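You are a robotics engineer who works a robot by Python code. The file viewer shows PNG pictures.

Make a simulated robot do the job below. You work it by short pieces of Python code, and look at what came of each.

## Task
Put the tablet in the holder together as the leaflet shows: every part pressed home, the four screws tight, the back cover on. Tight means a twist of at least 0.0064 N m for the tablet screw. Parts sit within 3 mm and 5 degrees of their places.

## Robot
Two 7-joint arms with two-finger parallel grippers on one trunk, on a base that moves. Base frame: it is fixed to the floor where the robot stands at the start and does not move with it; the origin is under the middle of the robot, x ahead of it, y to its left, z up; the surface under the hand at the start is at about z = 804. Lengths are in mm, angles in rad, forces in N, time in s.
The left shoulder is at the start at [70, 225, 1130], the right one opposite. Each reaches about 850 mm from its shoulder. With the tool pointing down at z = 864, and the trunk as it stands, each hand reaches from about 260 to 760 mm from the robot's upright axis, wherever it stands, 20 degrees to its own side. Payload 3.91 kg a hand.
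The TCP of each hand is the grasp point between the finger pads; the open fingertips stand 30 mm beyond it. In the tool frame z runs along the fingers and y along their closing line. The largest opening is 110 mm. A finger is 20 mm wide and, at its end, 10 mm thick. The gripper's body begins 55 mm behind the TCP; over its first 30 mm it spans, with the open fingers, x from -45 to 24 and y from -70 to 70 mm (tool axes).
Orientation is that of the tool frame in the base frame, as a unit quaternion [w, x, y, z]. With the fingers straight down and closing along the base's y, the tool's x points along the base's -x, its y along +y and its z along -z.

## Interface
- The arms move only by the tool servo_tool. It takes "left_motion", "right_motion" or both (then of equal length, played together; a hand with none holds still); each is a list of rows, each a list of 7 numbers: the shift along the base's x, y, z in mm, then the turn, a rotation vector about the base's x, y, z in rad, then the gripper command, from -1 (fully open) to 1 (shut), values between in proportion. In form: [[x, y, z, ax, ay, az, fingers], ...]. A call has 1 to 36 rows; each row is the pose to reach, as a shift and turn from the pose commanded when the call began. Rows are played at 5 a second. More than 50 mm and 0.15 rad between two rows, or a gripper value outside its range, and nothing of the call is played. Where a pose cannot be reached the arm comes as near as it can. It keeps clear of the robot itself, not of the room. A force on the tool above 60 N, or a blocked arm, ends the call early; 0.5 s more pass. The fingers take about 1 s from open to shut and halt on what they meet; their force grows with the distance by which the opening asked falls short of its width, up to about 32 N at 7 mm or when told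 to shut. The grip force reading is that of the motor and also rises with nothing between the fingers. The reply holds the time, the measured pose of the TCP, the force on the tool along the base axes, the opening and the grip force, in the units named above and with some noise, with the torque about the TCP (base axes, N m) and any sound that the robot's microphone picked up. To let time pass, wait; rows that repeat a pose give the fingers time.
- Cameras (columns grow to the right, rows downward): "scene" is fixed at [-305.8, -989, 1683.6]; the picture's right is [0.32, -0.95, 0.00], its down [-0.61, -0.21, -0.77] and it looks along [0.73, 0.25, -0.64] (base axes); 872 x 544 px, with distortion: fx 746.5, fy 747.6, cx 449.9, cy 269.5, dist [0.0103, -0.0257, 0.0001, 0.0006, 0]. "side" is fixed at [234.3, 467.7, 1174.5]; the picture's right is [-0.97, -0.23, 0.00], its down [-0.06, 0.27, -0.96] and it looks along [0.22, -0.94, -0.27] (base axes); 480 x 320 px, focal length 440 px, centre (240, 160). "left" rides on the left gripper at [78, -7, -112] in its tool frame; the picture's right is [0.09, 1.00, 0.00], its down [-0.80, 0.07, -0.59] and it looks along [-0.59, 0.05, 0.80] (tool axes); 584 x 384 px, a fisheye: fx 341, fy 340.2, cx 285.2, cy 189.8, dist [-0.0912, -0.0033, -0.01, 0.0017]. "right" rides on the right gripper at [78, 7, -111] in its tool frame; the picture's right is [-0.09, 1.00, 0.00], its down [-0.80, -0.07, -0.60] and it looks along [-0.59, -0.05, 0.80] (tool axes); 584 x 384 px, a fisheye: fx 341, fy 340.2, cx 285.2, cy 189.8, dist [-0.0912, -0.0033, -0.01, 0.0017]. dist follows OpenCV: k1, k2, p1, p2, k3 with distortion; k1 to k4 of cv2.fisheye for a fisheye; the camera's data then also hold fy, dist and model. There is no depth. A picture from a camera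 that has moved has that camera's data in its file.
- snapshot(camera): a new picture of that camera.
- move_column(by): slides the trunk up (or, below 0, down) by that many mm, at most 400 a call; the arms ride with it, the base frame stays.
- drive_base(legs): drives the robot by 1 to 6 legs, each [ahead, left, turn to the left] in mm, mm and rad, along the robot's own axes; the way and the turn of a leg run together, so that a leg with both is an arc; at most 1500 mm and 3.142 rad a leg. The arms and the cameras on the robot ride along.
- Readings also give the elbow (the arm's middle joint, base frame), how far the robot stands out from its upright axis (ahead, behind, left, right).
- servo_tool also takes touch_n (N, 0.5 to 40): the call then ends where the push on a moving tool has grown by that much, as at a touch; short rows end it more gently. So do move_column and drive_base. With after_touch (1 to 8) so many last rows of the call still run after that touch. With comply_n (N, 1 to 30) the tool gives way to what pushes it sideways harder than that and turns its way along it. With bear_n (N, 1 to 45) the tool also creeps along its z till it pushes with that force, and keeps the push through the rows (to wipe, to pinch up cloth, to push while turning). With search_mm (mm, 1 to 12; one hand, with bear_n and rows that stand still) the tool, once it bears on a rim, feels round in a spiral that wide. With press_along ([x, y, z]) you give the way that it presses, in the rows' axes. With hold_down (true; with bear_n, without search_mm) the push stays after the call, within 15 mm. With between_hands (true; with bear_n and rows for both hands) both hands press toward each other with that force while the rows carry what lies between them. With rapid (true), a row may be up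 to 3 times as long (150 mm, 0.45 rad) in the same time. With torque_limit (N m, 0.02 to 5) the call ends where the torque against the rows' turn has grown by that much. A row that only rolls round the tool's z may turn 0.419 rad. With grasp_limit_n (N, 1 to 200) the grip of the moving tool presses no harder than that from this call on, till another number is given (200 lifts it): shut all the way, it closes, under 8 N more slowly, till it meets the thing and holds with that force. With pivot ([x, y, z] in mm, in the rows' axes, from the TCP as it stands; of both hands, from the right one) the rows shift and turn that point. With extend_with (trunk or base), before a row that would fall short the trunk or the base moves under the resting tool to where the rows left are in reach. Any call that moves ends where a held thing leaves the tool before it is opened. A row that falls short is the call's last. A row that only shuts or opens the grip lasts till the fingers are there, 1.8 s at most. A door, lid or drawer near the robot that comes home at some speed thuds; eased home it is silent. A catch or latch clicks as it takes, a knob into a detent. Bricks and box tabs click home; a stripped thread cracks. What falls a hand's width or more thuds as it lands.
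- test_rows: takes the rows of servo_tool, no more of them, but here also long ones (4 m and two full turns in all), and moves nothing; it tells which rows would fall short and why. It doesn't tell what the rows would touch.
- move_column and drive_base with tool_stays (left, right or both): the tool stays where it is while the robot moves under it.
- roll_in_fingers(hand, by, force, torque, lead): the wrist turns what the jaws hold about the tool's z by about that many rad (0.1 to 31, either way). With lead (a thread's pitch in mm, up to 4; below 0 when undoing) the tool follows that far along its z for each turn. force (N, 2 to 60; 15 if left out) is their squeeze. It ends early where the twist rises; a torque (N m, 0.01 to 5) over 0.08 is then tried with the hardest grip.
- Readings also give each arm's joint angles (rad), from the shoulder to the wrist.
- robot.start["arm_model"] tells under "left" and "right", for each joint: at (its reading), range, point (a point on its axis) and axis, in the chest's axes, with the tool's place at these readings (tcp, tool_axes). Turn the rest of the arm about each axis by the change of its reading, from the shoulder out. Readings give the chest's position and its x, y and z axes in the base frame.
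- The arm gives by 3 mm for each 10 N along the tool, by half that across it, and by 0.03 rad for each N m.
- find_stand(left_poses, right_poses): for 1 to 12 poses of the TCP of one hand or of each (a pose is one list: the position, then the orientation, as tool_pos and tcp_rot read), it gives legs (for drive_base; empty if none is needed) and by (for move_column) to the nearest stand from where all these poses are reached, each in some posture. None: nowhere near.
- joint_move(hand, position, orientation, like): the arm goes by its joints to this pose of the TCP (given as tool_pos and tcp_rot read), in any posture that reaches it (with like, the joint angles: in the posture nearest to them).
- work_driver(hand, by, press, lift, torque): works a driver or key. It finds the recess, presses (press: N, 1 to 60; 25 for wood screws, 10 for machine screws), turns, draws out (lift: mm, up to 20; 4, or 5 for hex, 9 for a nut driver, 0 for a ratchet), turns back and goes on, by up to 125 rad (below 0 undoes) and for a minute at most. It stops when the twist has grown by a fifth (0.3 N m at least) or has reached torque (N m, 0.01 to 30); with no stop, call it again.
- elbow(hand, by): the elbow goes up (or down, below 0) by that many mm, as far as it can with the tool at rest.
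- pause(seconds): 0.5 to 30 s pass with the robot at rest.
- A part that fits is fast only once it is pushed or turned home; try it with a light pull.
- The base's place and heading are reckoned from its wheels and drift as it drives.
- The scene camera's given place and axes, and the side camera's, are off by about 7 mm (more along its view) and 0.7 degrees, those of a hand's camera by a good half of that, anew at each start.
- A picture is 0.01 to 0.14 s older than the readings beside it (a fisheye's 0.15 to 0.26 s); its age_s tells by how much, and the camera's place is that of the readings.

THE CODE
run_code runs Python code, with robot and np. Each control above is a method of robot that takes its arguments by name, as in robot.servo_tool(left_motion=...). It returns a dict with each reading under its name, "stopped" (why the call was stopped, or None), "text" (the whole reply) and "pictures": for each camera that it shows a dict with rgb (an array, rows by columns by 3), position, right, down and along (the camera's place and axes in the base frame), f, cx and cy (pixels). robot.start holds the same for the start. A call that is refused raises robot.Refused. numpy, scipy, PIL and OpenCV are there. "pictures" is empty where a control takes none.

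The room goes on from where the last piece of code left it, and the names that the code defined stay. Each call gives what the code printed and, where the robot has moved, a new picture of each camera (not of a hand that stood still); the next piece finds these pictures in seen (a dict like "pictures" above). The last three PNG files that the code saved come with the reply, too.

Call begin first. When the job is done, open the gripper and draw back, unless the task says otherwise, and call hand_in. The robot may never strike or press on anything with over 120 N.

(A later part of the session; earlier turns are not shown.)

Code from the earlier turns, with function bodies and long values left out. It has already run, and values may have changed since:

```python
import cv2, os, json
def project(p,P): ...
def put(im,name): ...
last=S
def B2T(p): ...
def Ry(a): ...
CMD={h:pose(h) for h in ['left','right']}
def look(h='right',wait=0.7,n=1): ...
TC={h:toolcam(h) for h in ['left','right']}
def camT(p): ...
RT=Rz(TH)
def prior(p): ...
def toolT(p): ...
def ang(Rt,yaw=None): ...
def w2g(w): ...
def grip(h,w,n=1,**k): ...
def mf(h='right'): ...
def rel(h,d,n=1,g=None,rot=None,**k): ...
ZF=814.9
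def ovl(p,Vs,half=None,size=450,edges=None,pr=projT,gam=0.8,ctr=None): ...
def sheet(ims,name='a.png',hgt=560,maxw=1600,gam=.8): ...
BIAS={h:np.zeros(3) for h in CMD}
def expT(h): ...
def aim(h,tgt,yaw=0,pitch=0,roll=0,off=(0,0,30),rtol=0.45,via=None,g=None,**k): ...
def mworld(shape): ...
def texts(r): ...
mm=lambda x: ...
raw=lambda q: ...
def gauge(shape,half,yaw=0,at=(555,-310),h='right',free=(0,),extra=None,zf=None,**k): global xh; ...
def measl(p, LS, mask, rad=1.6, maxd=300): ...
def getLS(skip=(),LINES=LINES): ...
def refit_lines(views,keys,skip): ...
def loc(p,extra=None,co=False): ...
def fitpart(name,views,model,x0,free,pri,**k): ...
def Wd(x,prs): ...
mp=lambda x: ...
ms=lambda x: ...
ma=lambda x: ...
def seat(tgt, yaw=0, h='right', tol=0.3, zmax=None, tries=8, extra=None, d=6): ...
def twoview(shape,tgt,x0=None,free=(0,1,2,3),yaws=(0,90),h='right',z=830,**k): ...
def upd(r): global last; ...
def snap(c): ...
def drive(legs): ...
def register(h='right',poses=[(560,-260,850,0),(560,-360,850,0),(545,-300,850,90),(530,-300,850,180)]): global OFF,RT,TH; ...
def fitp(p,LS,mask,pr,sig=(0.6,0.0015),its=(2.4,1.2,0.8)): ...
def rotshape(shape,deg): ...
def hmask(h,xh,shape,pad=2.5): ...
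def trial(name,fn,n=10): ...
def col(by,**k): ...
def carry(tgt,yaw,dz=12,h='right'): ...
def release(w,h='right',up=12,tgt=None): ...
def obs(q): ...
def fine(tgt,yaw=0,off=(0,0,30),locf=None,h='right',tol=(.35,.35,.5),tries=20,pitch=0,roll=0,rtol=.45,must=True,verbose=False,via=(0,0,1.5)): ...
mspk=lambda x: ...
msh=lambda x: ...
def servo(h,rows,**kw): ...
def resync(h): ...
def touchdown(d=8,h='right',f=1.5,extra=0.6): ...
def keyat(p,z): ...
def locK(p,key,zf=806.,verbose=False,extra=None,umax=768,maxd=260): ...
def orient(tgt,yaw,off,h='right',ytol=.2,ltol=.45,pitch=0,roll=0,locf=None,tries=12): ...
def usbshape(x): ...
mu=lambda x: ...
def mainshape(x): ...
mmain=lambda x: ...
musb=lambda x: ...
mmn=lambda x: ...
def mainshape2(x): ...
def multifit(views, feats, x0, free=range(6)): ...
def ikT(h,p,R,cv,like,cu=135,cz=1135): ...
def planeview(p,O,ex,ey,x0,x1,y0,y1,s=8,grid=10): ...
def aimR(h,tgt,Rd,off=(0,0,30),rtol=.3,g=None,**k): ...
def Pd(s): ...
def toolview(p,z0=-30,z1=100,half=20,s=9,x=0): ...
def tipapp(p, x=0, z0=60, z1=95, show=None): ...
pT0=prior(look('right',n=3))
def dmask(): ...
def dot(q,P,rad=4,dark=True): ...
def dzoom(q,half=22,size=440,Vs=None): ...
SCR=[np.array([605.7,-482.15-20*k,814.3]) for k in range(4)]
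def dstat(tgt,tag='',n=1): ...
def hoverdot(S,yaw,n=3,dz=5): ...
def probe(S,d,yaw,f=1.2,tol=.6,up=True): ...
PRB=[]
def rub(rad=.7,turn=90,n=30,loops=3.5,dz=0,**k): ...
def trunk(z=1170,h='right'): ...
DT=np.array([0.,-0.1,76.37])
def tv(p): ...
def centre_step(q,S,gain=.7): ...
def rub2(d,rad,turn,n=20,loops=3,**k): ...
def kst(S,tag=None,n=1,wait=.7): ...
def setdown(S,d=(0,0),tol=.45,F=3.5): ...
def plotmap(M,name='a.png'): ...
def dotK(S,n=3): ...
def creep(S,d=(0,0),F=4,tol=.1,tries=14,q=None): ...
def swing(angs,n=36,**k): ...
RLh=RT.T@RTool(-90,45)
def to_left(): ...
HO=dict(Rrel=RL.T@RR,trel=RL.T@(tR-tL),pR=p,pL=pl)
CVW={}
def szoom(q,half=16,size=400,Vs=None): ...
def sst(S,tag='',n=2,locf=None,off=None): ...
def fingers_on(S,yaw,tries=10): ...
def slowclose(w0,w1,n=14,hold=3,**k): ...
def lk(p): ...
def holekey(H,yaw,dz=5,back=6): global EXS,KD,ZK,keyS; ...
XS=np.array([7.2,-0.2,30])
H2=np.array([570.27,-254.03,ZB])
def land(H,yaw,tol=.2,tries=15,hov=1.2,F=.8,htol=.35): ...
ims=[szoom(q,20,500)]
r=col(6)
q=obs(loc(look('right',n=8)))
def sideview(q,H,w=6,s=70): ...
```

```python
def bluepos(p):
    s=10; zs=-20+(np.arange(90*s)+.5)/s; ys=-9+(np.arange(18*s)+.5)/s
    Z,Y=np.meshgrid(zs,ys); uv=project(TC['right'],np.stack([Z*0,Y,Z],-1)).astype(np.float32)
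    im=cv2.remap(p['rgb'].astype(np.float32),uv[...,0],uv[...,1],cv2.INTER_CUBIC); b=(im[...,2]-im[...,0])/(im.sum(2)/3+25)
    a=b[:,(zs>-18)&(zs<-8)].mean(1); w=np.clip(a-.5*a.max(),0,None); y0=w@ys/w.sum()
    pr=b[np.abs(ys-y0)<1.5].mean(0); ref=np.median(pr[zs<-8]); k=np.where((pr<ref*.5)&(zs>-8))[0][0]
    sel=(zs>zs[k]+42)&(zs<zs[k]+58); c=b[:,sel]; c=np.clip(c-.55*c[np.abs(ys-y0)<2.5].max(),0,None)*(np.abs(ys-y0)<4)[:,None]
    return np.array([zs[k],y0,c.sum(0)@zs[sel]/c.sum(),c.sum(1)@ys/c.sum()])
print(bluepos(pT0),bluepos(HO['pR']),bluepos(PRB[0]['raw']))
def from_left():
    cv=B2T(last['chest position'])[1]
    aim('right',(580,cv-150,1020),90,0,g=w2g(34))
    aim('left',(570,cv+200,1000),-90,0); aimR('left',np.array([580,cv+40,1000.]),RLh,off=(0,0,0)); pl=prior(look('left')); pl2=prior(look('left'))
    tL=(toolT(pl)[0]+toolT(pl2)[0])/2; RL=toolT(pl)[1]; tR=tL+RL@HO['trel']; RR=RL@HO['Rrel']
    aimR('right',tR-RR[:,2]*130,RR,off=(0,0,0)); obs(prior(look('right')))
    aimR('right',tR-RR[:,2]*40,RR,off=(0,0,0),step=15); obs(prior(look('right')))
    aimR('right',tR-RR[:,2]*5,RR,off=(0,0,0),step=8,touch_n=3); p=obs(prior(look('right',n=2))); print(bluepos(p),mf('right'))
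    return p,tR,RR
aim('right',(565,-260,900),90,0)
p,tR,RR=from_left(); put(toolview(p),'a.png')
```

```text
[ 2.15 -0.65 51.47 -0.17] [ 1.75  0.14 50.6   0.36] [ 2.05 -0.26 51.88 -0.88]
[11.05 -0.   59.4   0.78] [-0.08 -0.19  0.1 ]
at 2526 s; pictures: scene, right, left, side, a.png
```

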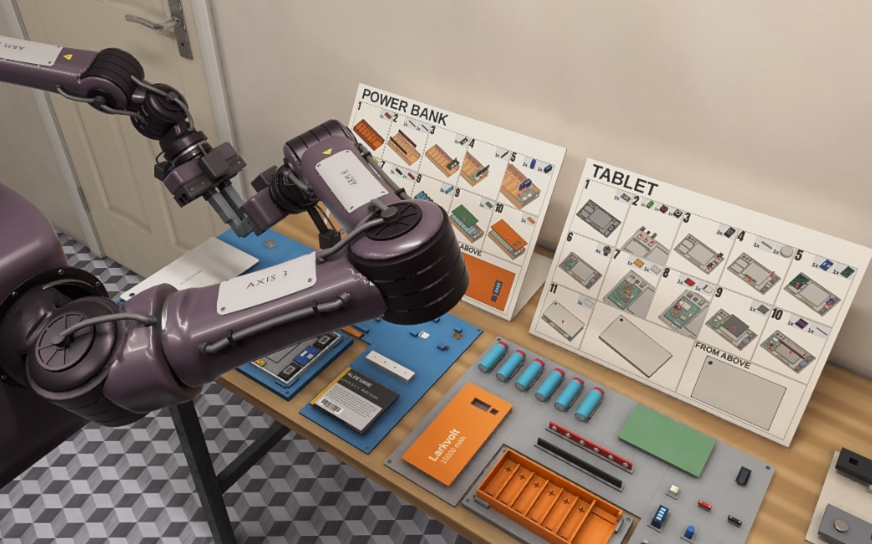

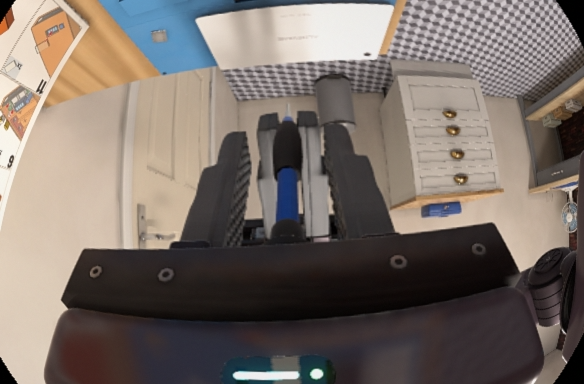

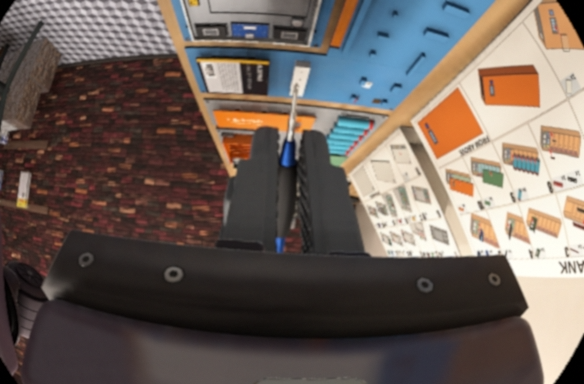

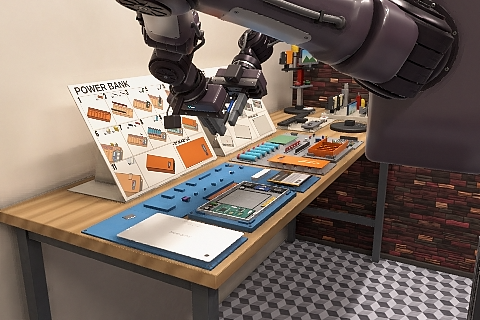

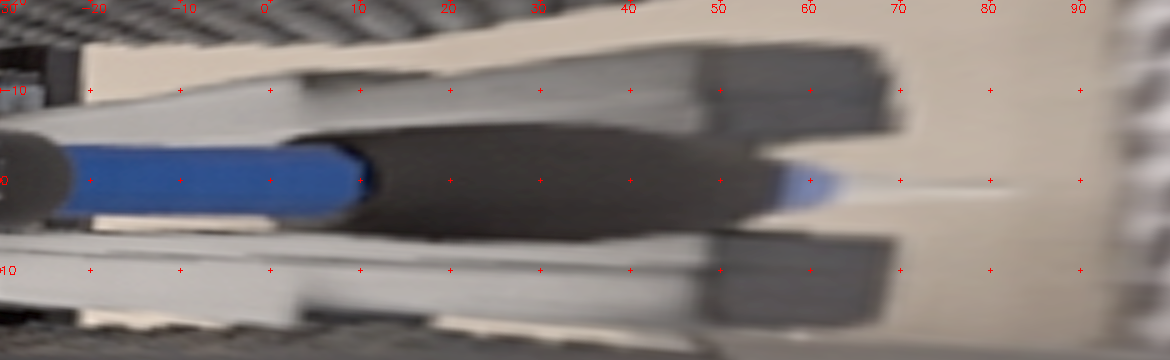

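```python
def seat_driver(RR):
    for j in range(6):
        r=rel('right',RR[:,2]*(10 if j==0 else 4),n=22 if j==0 else 10,touch_n=1.3); p=prior(look('right',n=2)); b=bluepos(p)
        xr=(b[0]-0.2)/1.4; xc=(b[2]-50.4)/2.05; xt=xc+(xc-xr)*.55; print(' ',bool(r['stopped']),b,'x rear/cone/tip',round(xr,2),round(xc,2),round(xt,2),mf('right'))
        if r['stopped'] and abs(xc)<.5 and abs(xr)<1.3 and abs(b[3])<1.2: break
        Rn=RT.T@CMD['right'][1]; tilt=(xc-xr)/50. if abs(xc-xr)>.9 else 0
        aimR('right',expT('right')+Rn@[xc*.8,b[3]*.8,47-2],Rn@Ry(tilt*.8),off=(0,0,47),rtol=.2)
    grip('right',0,grasp_limit_n=10); grip('right',0,grasp_limit_n=200,n=3); p=prior(look('right',n=2)); print(last['right_grip_width'],last['right_grip_force'],bluepos(p),mf('right'))
    assert 9.5<last['right_grip_width']<12.5
    grip('left',30,n=2); RL=RT.T@CMD['left'][1]; rel('left',-RL[:,2]*70,n=5)
    cv=B2T(last['chest position'])[1]; aim('left',(560,cv+330,1030),-90,0)
    aim('right',(570,cv-20,930),120,0,off=DT)
seat_driver(RR); EX=dmask(); trunk(1165)
aim('right',(545,-300,ZF+12),200,off=DT); q=obs(loc(look('right',n=3),EX)); print(tipapp(q['raw']),bluepos(q['raw']))
put(tv(q),'a.png')
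```

```text
True [ 2.75  1.65 51.13  2.08] x rear/cone/tip 1.82 0.36 -0.45 [ 0.13 -1.22  0.74]
  True [ 1.15 -0.12 51.4   0.07] x rear/cone/tip 0.68 0.49 0.38 [ 0.42 -0.77  0.54]
11.3 31.5 [ 0.65 -0.36 50.25 -0.1 ] [ 1.53 -1.03  1.24]
(np.float64(75.85), 0.54) [ 0.55 -0.19 50.9  -0.1 ]
at 2550 s; pictures: scene, right, left, side, a.png
```

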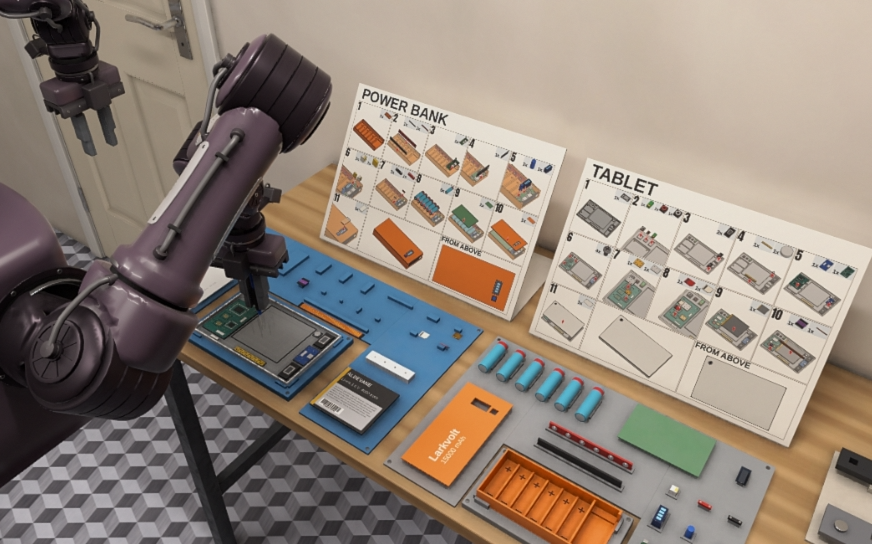

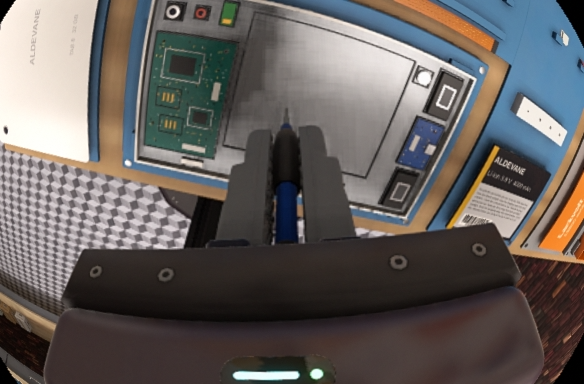

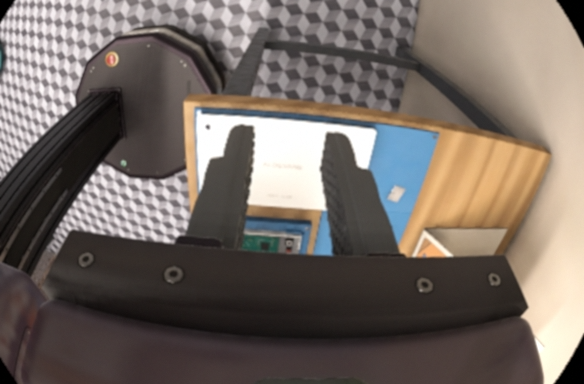

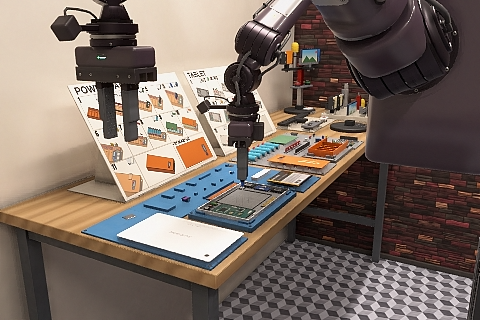

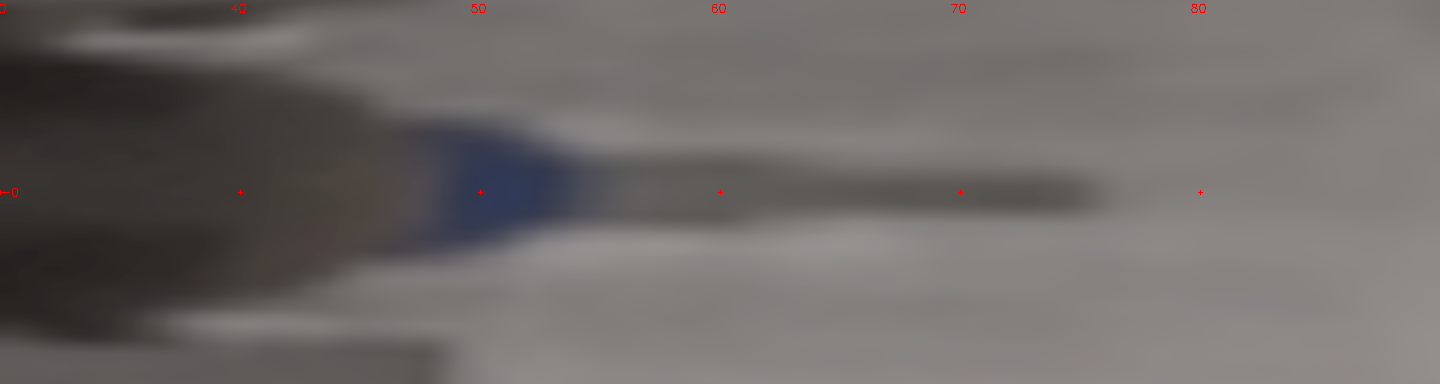

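```python
DT=np.array([-0.05,0.1,76.37]); ZK=816.5; KD=260
EXS=EX.copy(); cv2.circle(EXS,tuple(int(x) for x in project(TC['right'],DT)),9,0,-1)
YD=250; HS=H2+[0,0,2.15]
aim('right',HS+[0,0,14],YD,off=DT); obs(loc(look('right'),EX))
orient(HS+[0,0,5],YD,DT,ytol=1,ltol=.3); keyS=obs(loc(look('right',n=5),EX)); print(keyS['n'])
ims=[ovl(keyS,[np.array([HS+[1.3*np.cos(a),1.3*np.sin(a),0] for a in np.arange(8)*np.pi/4])],14,400)]
def hover(S,yaw,hov=1.3,tol=.25):
    for i in range(25):
        aim('right',S+[0,0,hov+.4],yaw,off=DT,via=np.array([0,0,1.5])); q=obs(kst(S)); e=q['err']
        if np.hypot(*e[:2])<tol and e[2]>.5: return q
    raise RuntimeError('no hover')
q=hover(HS,YD,hov=1.6); print(q['err'])
col(-(q['err'][2]-.6))
for i in range(7):
    q=kst(HS,'down')
    if texts(last): print(texts(last))
    if q['F'][2]>1.5: break
    r=col(-.5)
    if texts(r): print(texts(r))
ims.append(dzoom(q,14,400)); sheet(ims,hgt=400,gam=.6)
```

```text
orient 2 [-0.   -0.14  0.18]
62
[-0.08 -0.11  1.63]
  down [-0.66 -0.31  0.92] F [ 0.23 -0.13  0.09]
  down [ 0.07 -0.77  0.09] F [0.14 0.15 0.12]
  down [-0.4  -0.51 -0.41] F [-0.03 -0.09  0.15]
  down [-0.38 -0.54 -0.39] F [-0.42  0.3  -0.01]
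  down [-0.22 -0.26 -0.67] F [0.11 0.05 1.73]
at 2583 s; pictures: scene, right, side, a.png
```

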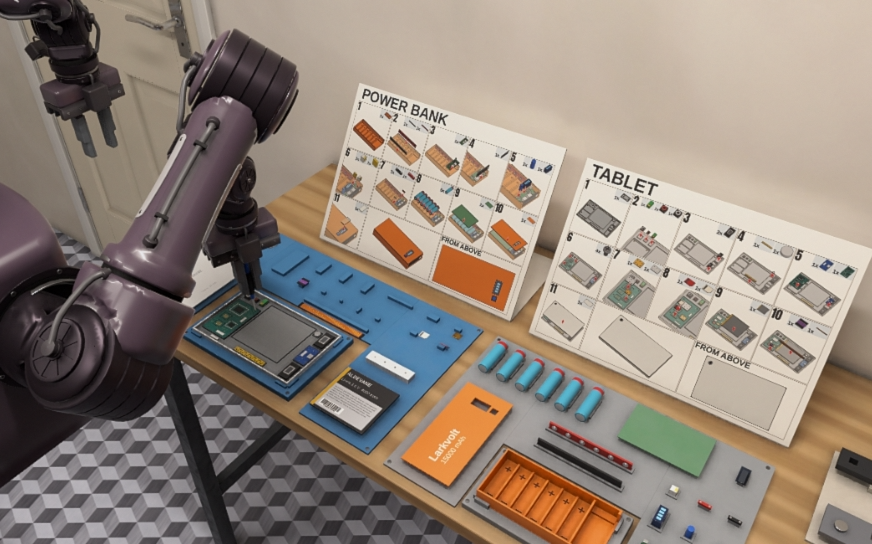

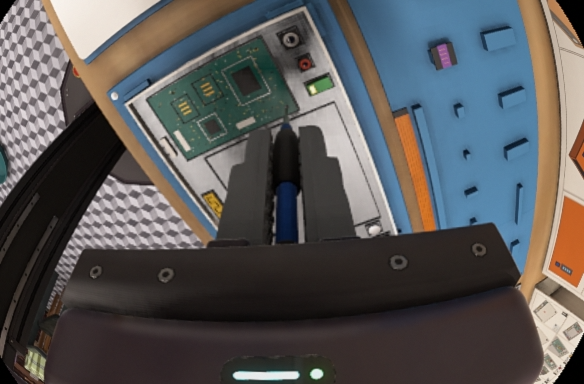

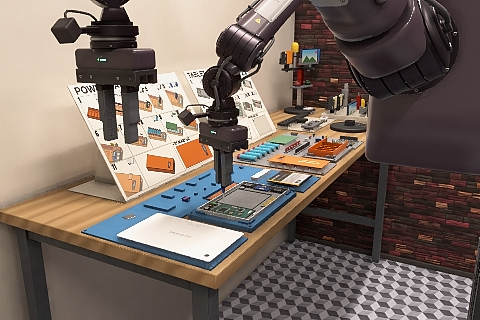

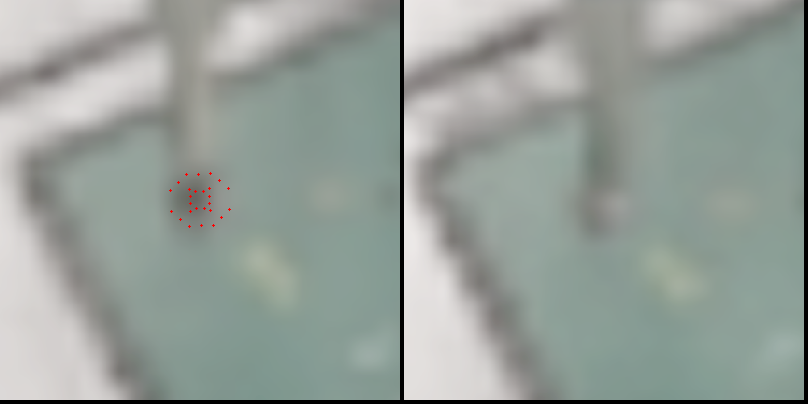

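```python
col(-1.1); q=kst(HS,'press')
r=swing([200],n=28); print(texts(r)); upd(robot.pause(seconds=.7)); print(mf('right'),B2T(last['right_moment']))
qq=loc(look('right'),EX); print(toolT(qq)[0]+toolT(qq)[1]@DT-HS,qq['n']); ims=[dzoom(qq,14,400)]
rel('right',(0,0,6),n=3); swing([-200],n=24)
aim('right',HS+[0,0,5],YD,off=DT); q=obs(kst(HS,'above',n=3)); ims.append(dzoom(q,14,400))
sheet(ims,hgt=400,gam=.7)
```

```text
press [-0.3  -0.26 -0.73] F [ 0.42 -0.1   3.79]
[]
[-0.58 -0.62  3.95] [-0.06  0.08  0.04]
[-0.14 -0.12 -0.73] 93
  above [-0.44 -1.03  5.24] F [ 0.09  0.21 -0.21]
at 2599 s; pictures: scene, right, side, a.png
```

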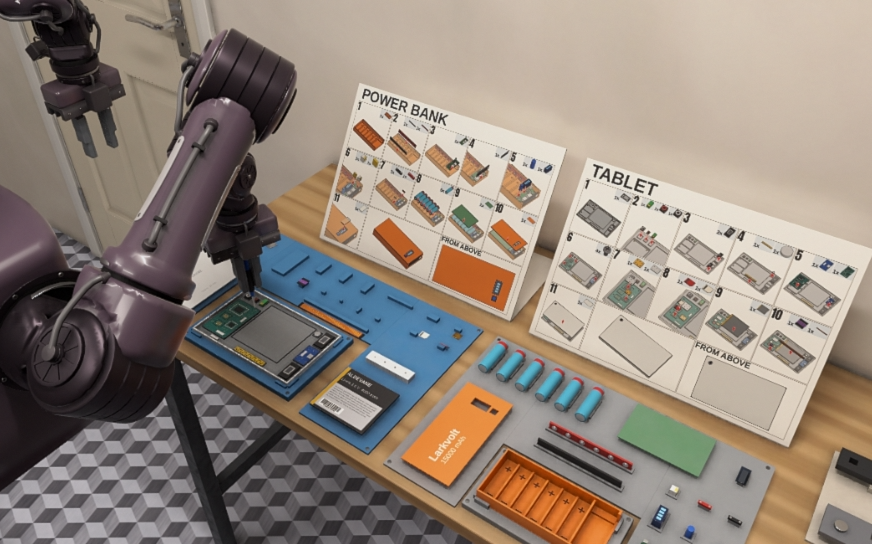

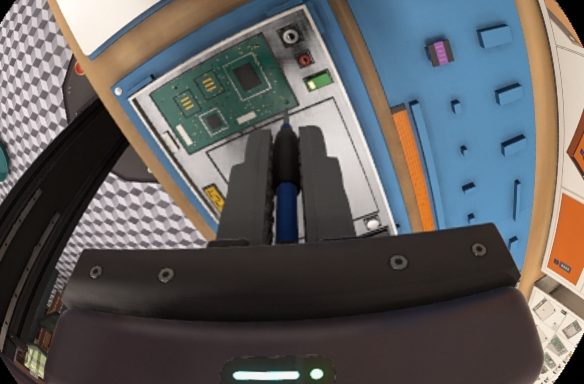

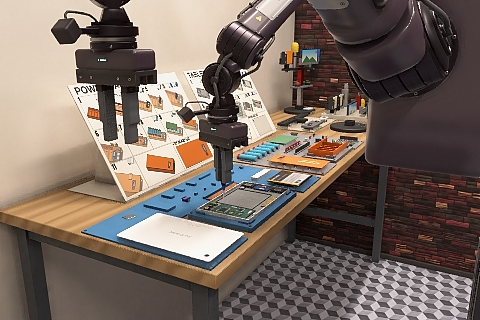

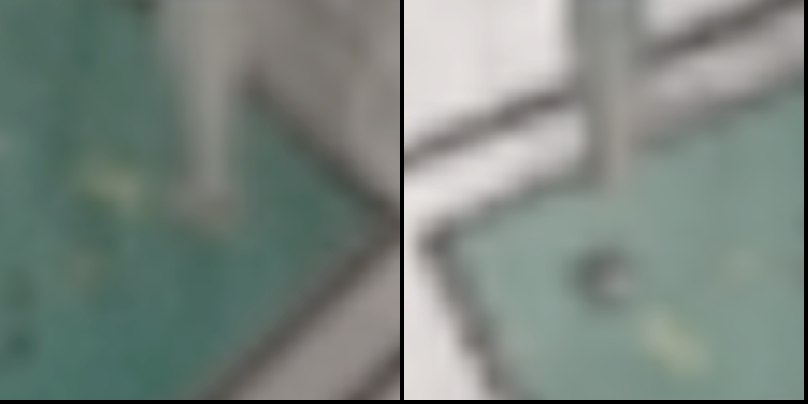

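```python
def seatbit(S,yaw,zexp,F=4.,tol=.3,tag='in'):
    q=hover(S,yaw,hov=zexp+2.2 if zexp>-.7 else 1.3,tol=tol) if False else None
    for i in range(25):
        aim('right',S+[0,0,zexp+2.4],yaw,off=DT,via=np.array([0,0,1.5])); q=obs(kst(S)); e=q['err']
        if np.hypot(*e[:2])<tol and e[2]>zexp+1.2: break
    else: raise RuntimeError('no hover')
    r=col(-(e[2]-zexp+F/3.))
    if texts(r): print(texts(r))
    return kst(S,tag)
HS2=HS+[-.15,-.15,0]
q=seatbit(HS2,YD,-.8); 
for d in [(.6,0),(-1.2,0),(.6,.6),(0,-1.2),(0,.6)]:
    rel('right',(d[0],d[1],0),n=2); q=kst(HS2,'side %s'%(d,))
```

```text
in [ 0.07  0.48 -0.9 ] F [0.51 0.09 3.57]
  side (0.6, 0) [ 0.24  0.47 -0.95] F [-0.82 -0.02  4.32]
  side (-1.2, 0) [-0.01  0.75 -1.  ] F [ 0.93 -1.15  4.4 ]
  side (0.6, 0.6) [ 0.24  1.09 -1.09] F [-0.01 -1.07  6.62]
  side (0, -1.2) [ 0.52  0.53 -1.02] F [-0.63  1.22  3.9 ]
  side (0, 0.6) [ 0.48  0.59 -0.95] F [0.05 0.66 4.08]
at 2639 s; pictures: scene, right, left, side
```

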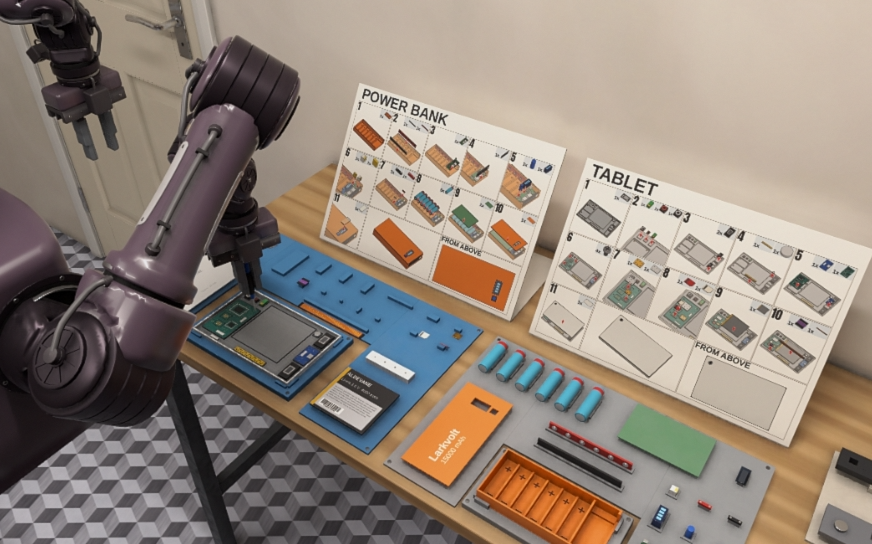

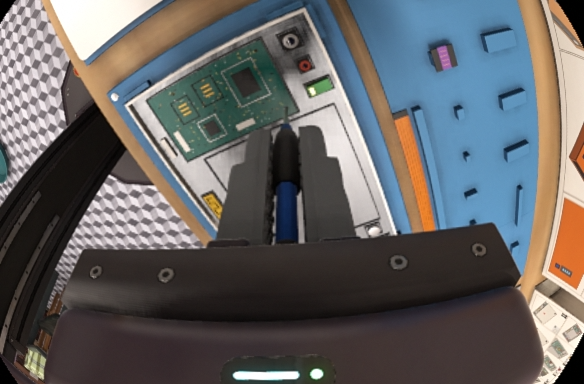

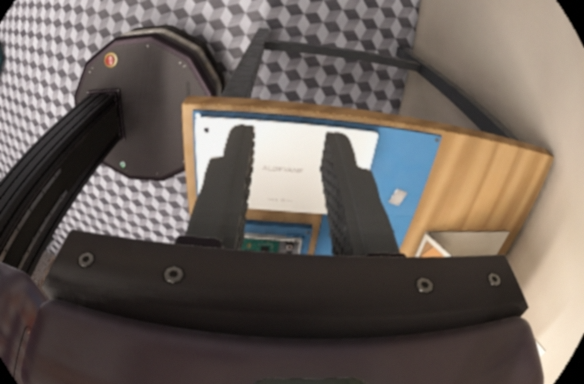

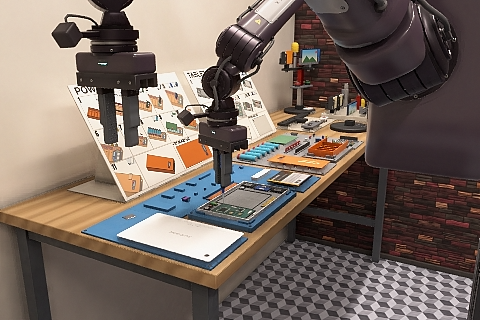

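```python
def stroke(S,zexp,F=4.,turn=200,tol=.25,yaw=None,need=.35,**k):
    yaw=YD if yaw is None else yaw
    for j in range(6):
        q=seatbit(S,yaw,zexp,F=F,tol=tol)
        if np.hypot(*q['err'][:2])<need: break
        col(3.2)
    r=swing([turn],n=int(np.ceil(abs(turn)/7.5)),**k)
    qq=loc(look('right'),EX); print('   end',toolT(qq)[0]+toolT(qq)[1]@DT-S,mf('right'),texts(r))
    rel('right',(0,0,5),n=3); aim('right',S+[0,0,zexp+4.5],yaw,off=DT); obs(kst(S)); return q['err'][2]
col(4); trunk(1165); z=-.85
for i in range(3): z=stroke(HS,z)
q=seatbit(HS,YD,z); col(5); q=kst(HS,'up',n=4); put(dzoom(q,14,400),'a.png')
```

```text
in [ 0.11 -0.8  -1.02] F [-0.99 -1.17  3.76]
  in [-0.09  0.13 -0.94] F [-0.61 -0.38  2.5 ]
   end [-0.86  0.36 -0.97] [-1.19  0.1   4.64] []
Traceback (most recent call last):
  File "code162", line 11, in <module>
    for i in range(3): z=stroke(HS,z)
                         ~~~~~~^^^^^^
  File "code162", line 9, in stroke
    rel('right',(0,0,5),n=3); aim('right',S+[0,0,zexp+4.5],yaw,off=DT); obs(kst(S)); return q['err'][2]
                              ~~~^^^^^^^^^^^^^^^^^^^^^^^^^^^^^^^^^^^^^
  File "code42", line 25, in aim
    if 'every row' not in t['text']: raise RuntimeError(t['text'][:400])
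                                     ^^^^^^^^^^^^^^^^^^^^^^^^^^^^^^^^^^^
RuntimeError: right hand would fall short: row 8, 9, 10, 11, 12, 13, 14, 15, 16, 17, 18, 19, 20, 21, 22 (row 8: joint 5, 7 at its end (1 is at the shoulder); short by 1.0 mm and 0.122 rad; another posture of the arm reaches the last pose; with extend_with the robot looks for a place from which the rows are in reach)
at 2672 s; pictures: scene, right, left, side
```

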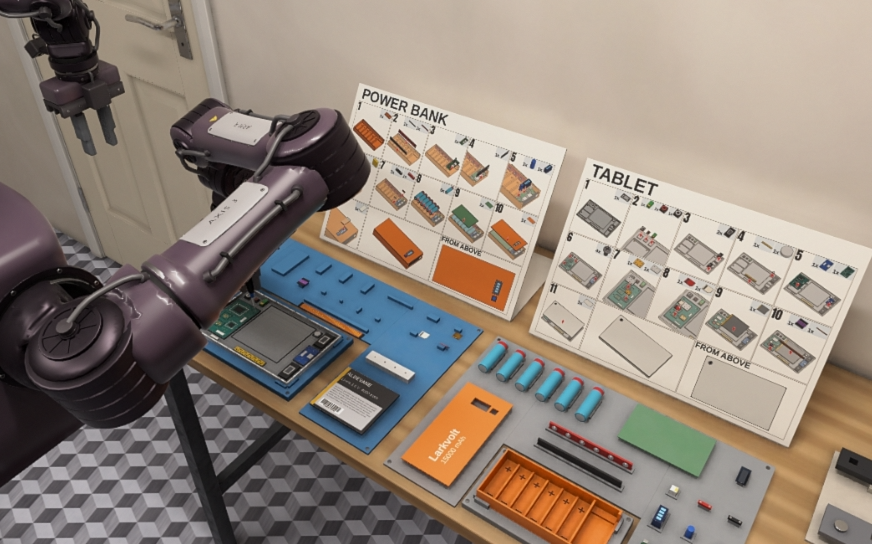

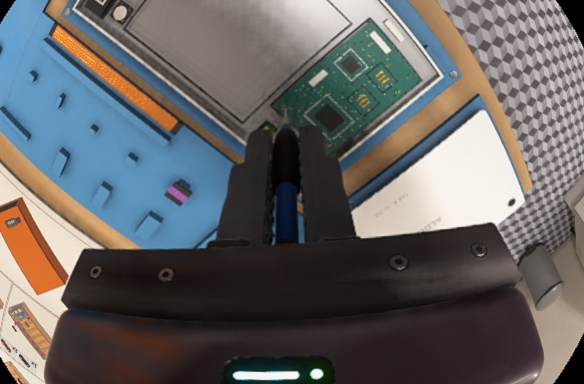

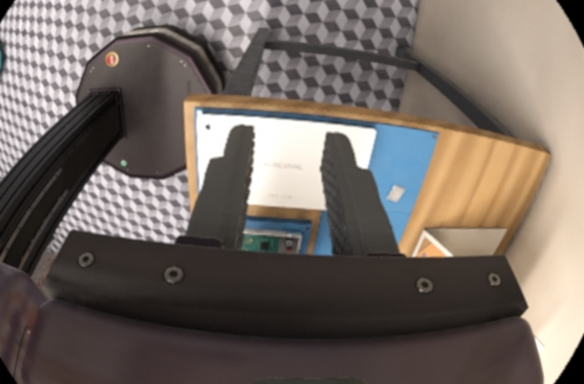

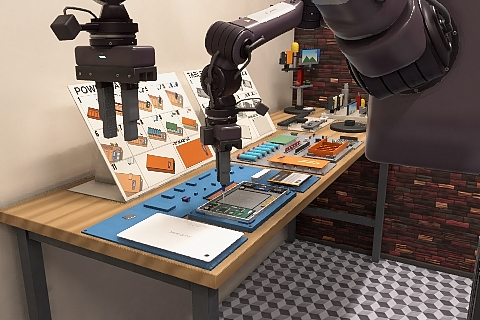

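```python
def stroke(S,zexp,F=4.,turn=200,tol=.25,yaw=None,need=.35,**k):
    yaw=YD if yaw is None else yaw
    for j in range(6):
        q=seatbit(S,yaw,zexp,F=F,tol=tol)
        if np.hypot(*q['err'][:2])<need: break
        col(3.2)
    r=swing([turn],n=int(np.ceil(abs(turn)/7.5)),**k)
    qq=loc(look('right'),EX); print('   end',toolT(qq)[0]+toolT(qq)[1]@DT-S,mf('right'),texts(r))
    rel('right',(0,0,5),n=3); swing([-turn],n=int(np.ceil(abs(turn)/8.4))); aim('right',S+[0,0,zexp+4.5],yaw,off=DT); obs(kst(S)); return q['err'][2]
swing([-200],n=24); aim('right',HS+[0,0,4],YD,off=DT); obs(kst(HS)); z=-1.05
for i in range(2): z=stroke(HS,z-.1)
q=seatbit(HS,YD,z); col(5); q=kst(HS,'up',n=4); put(dzoom(q,14,400),'a.png')
```

```text
in [ 0.34 -0.54 -1.12] F [0.5  0.15 3.54]
  in [-0.66 -0.02 -1.12] F [-0.42 -0.52  3.53]
  in [-0.14  0.46 -1.18] F [ 0.36 -0.07  3.55]
  in [ 0.13  0.21 -1.15] F [-0.67  1.    4.24]
   end [-0.68  0.41 -1.12] [0.28 0.   4.05] []
  in [-0.12  0.03 -1.26] F [-0.41 -0.43  2.69]
   end [ 0.14 -0.84 -1.16] [0.92 0.55 2.12] []
  in [-0.07 -0.63 -1.45] F [-0.7  -0.81  3.15]
  up [-0.59 -0.58  2.02] F [-0.   -0.18 -0.29]
at 2819 s; pictures: scene, right, left, side, a.png
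```

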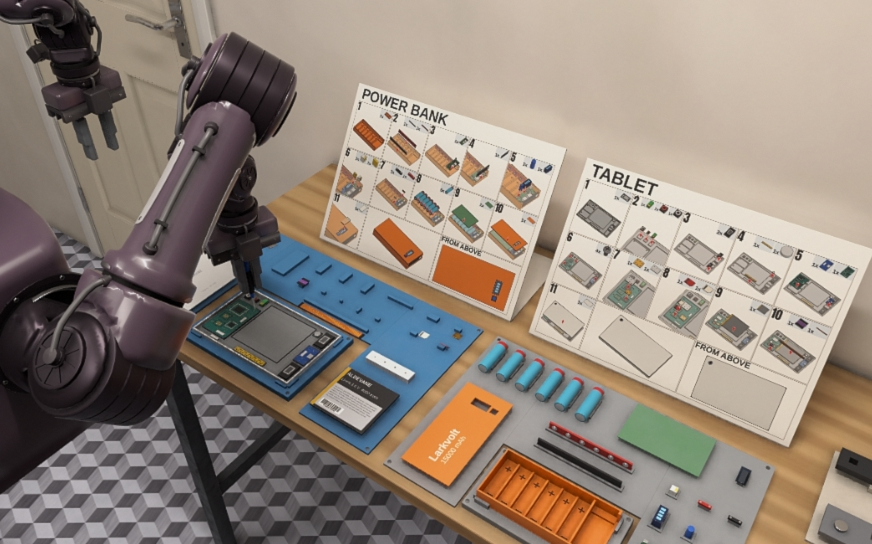

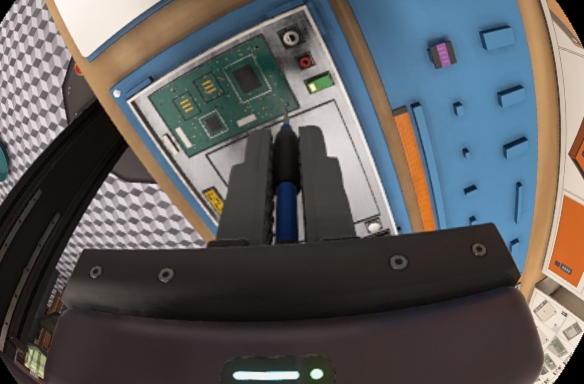

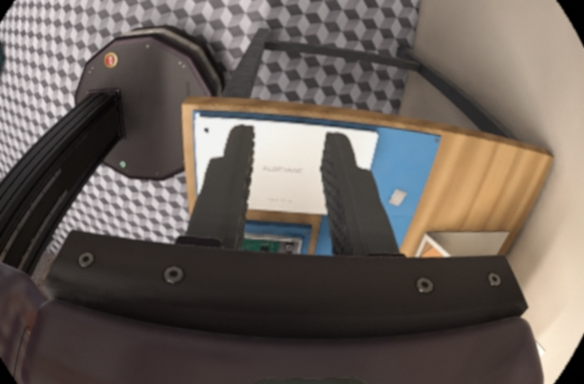

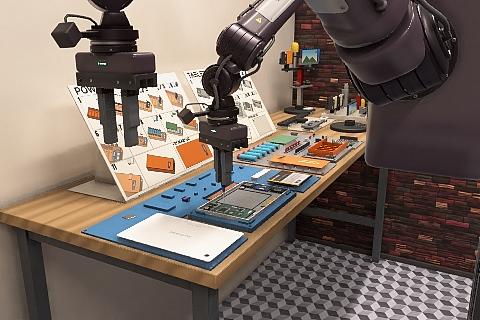

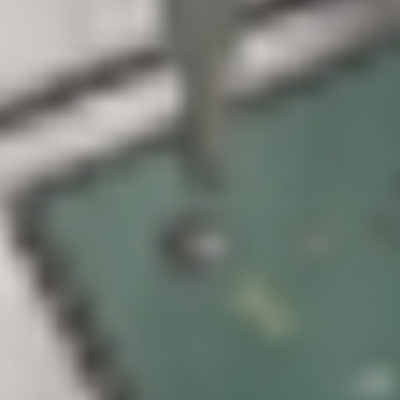

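```python
trunk(1165)
for d in [(3.,0),(0,-3.)]:
    aim('right',HS+[d[0],d[1],3],YD,off=DT); obs(kst(HS))
    q=seatbit(HS+[d[0],d[1],0],YD,-2.2,F=3,tol=.7,tag='board'); col(5)
aim('right',HS+[0,0,15],YD,off=DT)
Ms=[]
for i in range(20): r=upd(robot.pause(seconds=.5)); Ms.append(r['right_moment'])
print(np.mean(Ms,0),np.std(Ms,0),[k for k in r if 'right' in k], r['right_moment'])
for i in range(3):
    r=swing([60],n=30,torque_limit=0.02); print(r['stopped']); aim('right',HS+[0,0,15],YD,off=DT)
```

```text
board [-0.16  0.72 -3.21] F [ 0.15  0.01 -0.03]
  board [ 0.58  0.78 -3.18] F [-0.15 -0.03  0.21]
[-0.  0. -0.] [0.02 0.02 0.02] ['right_tool_pos', 'right_tcp_rot', 'right_contact_force', 'right_mean force', 'right_moment', 'right_grip_width', 'right_grip_force', 'right_joint angles', 'right_elbow'] [0.0, 0.03, 0.02]
None
None
None
at 2870 s; pictures: scene, right, left, side
```

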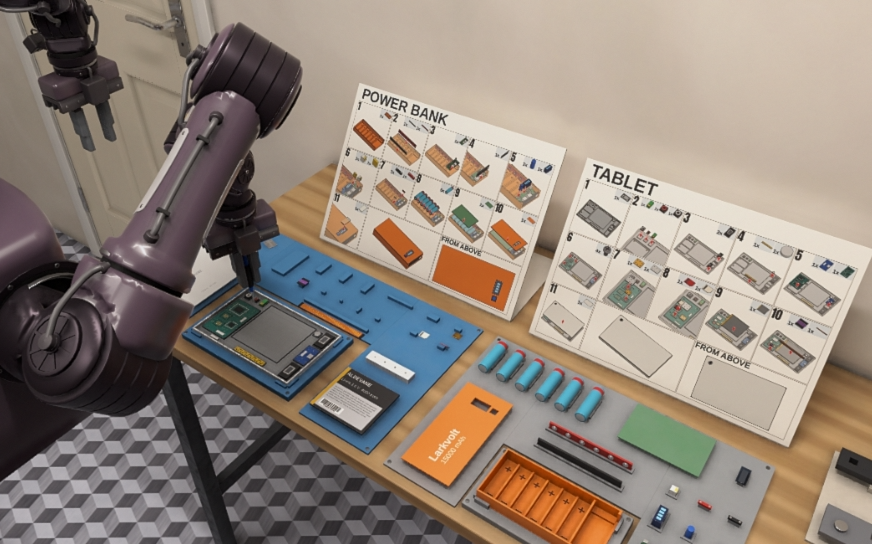

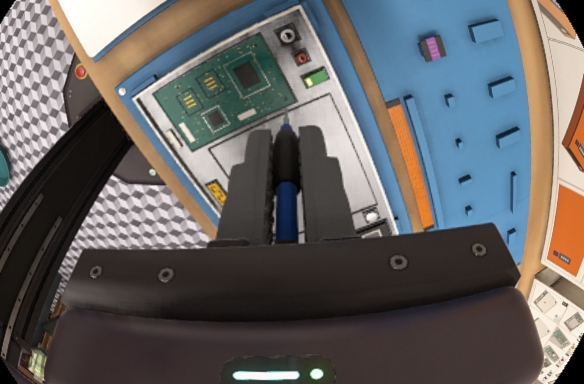

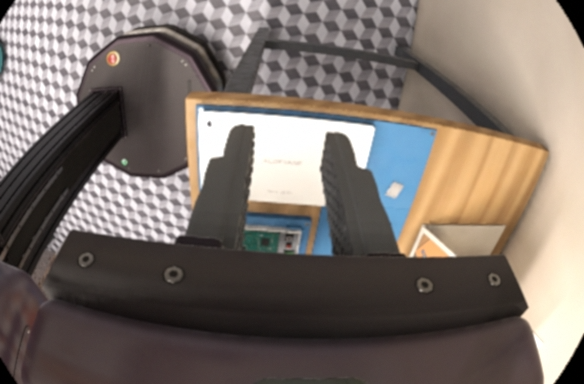

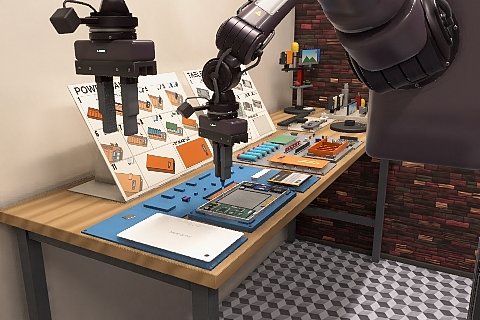

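```python
def touchat(P,yaw,locf,f=1.5,hov=1.5):
    aim('right',P+[0,0,hov+3],yaw,off=DT); obs(locf(look('right'))); aim('right',P+[0,0,hov],yaw,off=DT); obs(locf(look('right'))); tot=0
    for i in range(12):
        col(-.6); tot+=.6; p=look('right')
        if mf('right')[2]>f: break
    q=locf(p); t,R=toolT(q); q2=loc(p,EX); t2,R2_=toolT(q2); print('touch',t+R@DT-P,'loc',t2+R2_@DT-P,mf('right'),bluepos(p)); col(tot+2); return q
q=touchat(H2+[0,-3,0],YD,lk); ims=[dzoom(q,14,400)]
q=touchat(np.array([565,-275,ZF]),YD,lk); ims.append(dzoom(q,14,400)); print(tipapp(q['raw']))
sheet(ims,hgt=400)
```

```text
touch [-0.09 -0.54 -0.98] loc [-0.13 -0.59 -1.08] [-0.11 -0.7   4.63] [ 0.85 -0.12 50.48 -0.15]
touch [ 1.4  -0.26 -0.95] loc [ 1.31 -0.13 -0.33] [-0.15 -0.5   1.81] [ 0.75 -0.07 50.44 -0.15]
(np.float64(74.95), 0.02)
at 2892 s; pictures: scene, right, left, side, a.png
```

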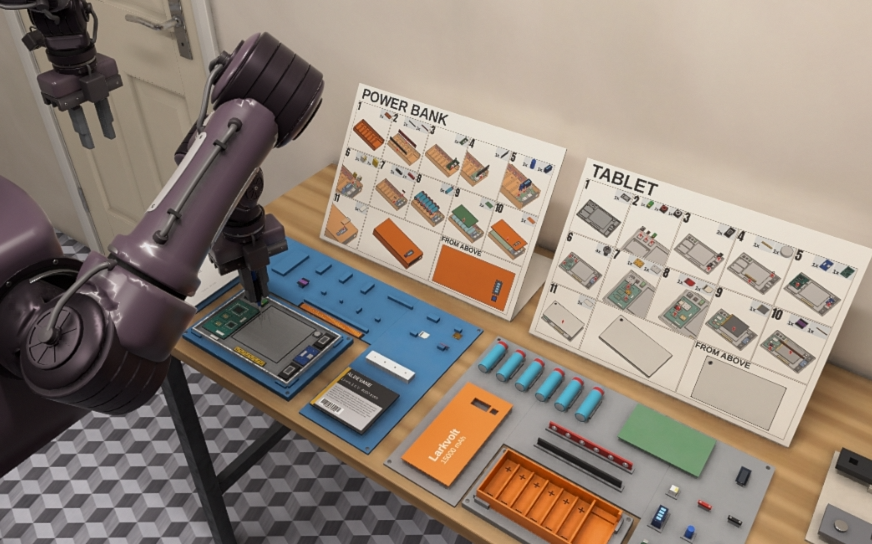

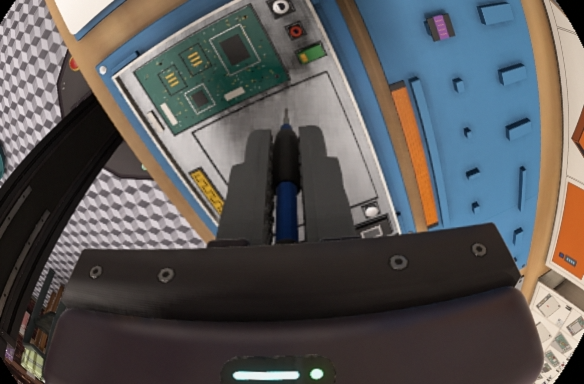

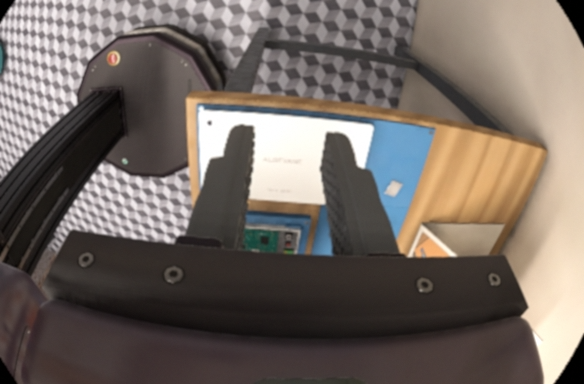

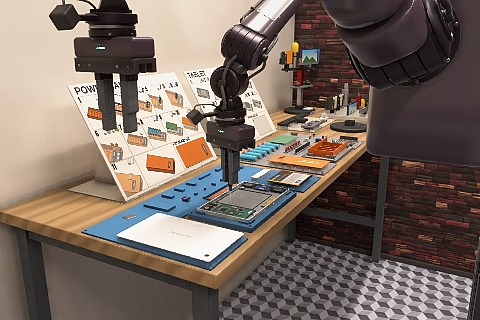

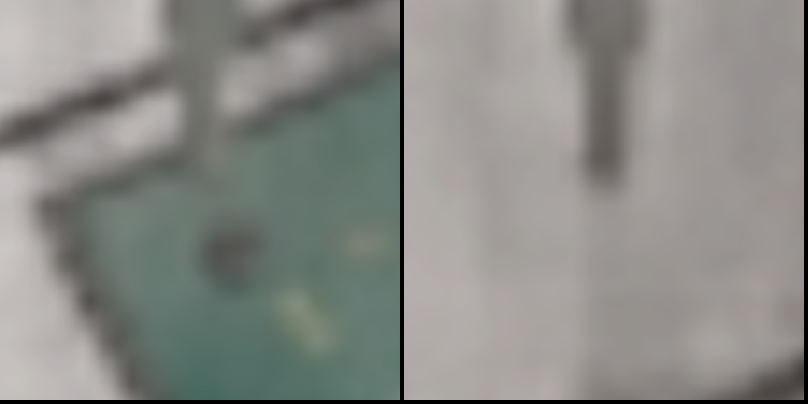

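```python
DT=np.array([-0.3,0.05,76.1]); KB2=(keyS,EXS,ZK,KD)
aim('right',(590,-400,850),190,off=DT); S3=SCR[1].copy(); aim('right',S3+[0,0,12],190,off=DT); obs(loc(look('right'),EX))
aim('right',S3+[0,0,6],190,off=DT); keyS=obs(loc(look('right',n=4),EX)); ZK=812; KD=330
S3,q=dotK(S3); print(S3)
def fric(P,zexp,Fs,tol=.4):
    q=seatbit(P,190,zexp,F=Fs[0],tol=tol)
    for F in Fs:
        if abs(q['F'][2]-F)>.8: col(-(F-q['F'][2])/3)
        q=kst(P); f0=q['F'][2]
        r=swing([14],n=12,torque_limit=0.02); a=r['stopped']; q=kst(P); 
        print('F',round(f0,1),round(q['F'][2],1),q['err'],'STOP '+a[:30] if a else 'no stop',round(ang(toolT(q)[1])[0],1))
        if np.hypot(*q['err'][:2])>1.1 and tol<.6: break
        aim('right',B2T(CMD['right'][0])+BIAS['right']+(RT.T@CMD['right'][1])@DT,190,off=DT); q=kst(P)
    col(q['F'][2]/3+4)
fric(S3,.2,[2,3,4,6,9,13])
fric(S3+[0,10,0],-.5,[3,6,10,15],tol=1)
```

```text
[ 605.22 -501.74  814.3 ]
  in [0.24 0.36 0.34] F [-0.62 -0.04  2.16]
F 2.0 1.6 [ 0.01 -0.52 -0.14] no stop 176.0
F 4.3 2.0 [-0.04  0.41 -0.29] no stop 176.0
F 4.5 4.1 [ 0.63  1.41 -0.08] no stop 176.1
Traceback (most recent call last):
  File "code42", line 26, in aim
    return servo(h,rows,**k)
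  File "code76", line 4, in servo
    r=_servo2(h,rows,**kw)
  File "code42", line 5, in servo
    r=_servo(h,rows,**kw); e=np.array(rows[-1],float)
  File "code25", line 5, in servo
    r=upd(robot.servo_tool(**{h+'_motion':rows},**kw))
          ~~~~~~~~~~~~~~~~^^^^^^^^^^^^^^^^^^^^^^^^^^^
Refused: row 1 steps farther than a row can; nothing moved
at 2931 s; pictures: scene, right, side
```

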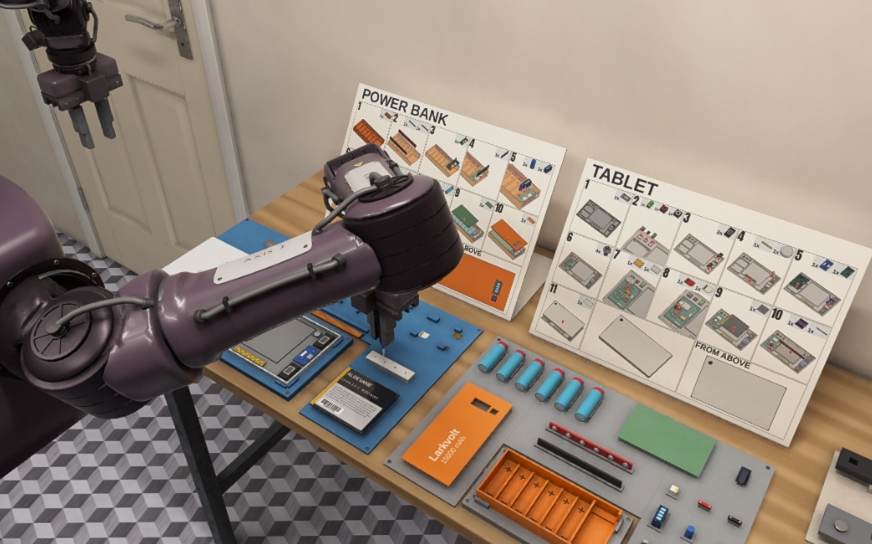

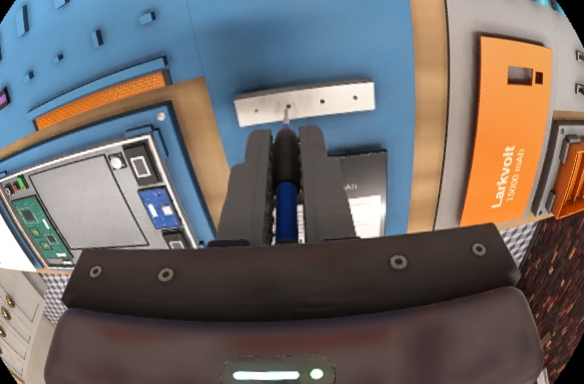

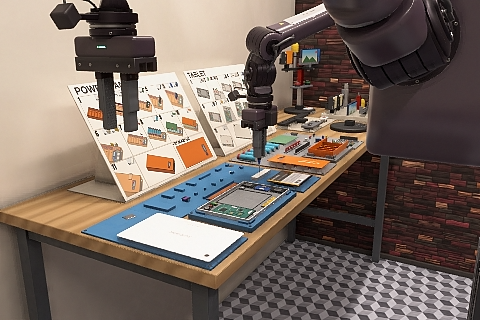

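```python
def fric(P,zexp,Fs,tol=.4):
    for F in Fs:
        aim('right',P+[0,0,zexp+4],190,off=DT); obs(kst(P))
        q=seatbit(P,190,zexp,F=F,tol=tol,tag=None); f0=q['F'][2]
        r=swing([14],n=12,torque_limit=0.02); a=r['stopped']; M=B2T(r['right_moment']); q2=kst(P)
        print('F',round(f0,1),round(q2['F'][2],1),q['err'],q2['err'],'STOP '+a[:60] if a else 'no stop',round(ang(toolT(q2)[1])[0],1),M)
        if a: resync('right')
        col(q2['F'][2]/3+3); trunk(1165)
        if a: break
fric(S3,.2,[6,9,13,18])
fric(S3+[0,10,0],-.5,[4,7,10,15,22],tol=1)
```

```text
STOP stopped in row 6 (right hand): the torque grew by the amount asked; the commanded pose is now the measured one
F 6.5 1.8 [-0.18  0.78  0.32] [0.93 0.77 0.35] STOP stopped in row 6 (right hand): the torque grew by the amount 184.7 [0.01 0.   0.  ]
F 4.0 2.9 [ 0.07 -0.24 -0.29] [ 0.38 -0.26 -0.41] no stop 176.1 [0.03 0.05 0.  ]
STOP stopped in row 5 (right hand): the torque grew by the amount asked; the commanded pose is now the measured one
F 7.0 1.7 [ 0.57 -0.27 -0.23] [ 1.3   0.15 -0.23] STOP stopped in row 5 (right hand): the torque grew by the amount 186.6 [0.   0.02 0.03]
at 2963 s; pictures: scene, right, left, side
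```

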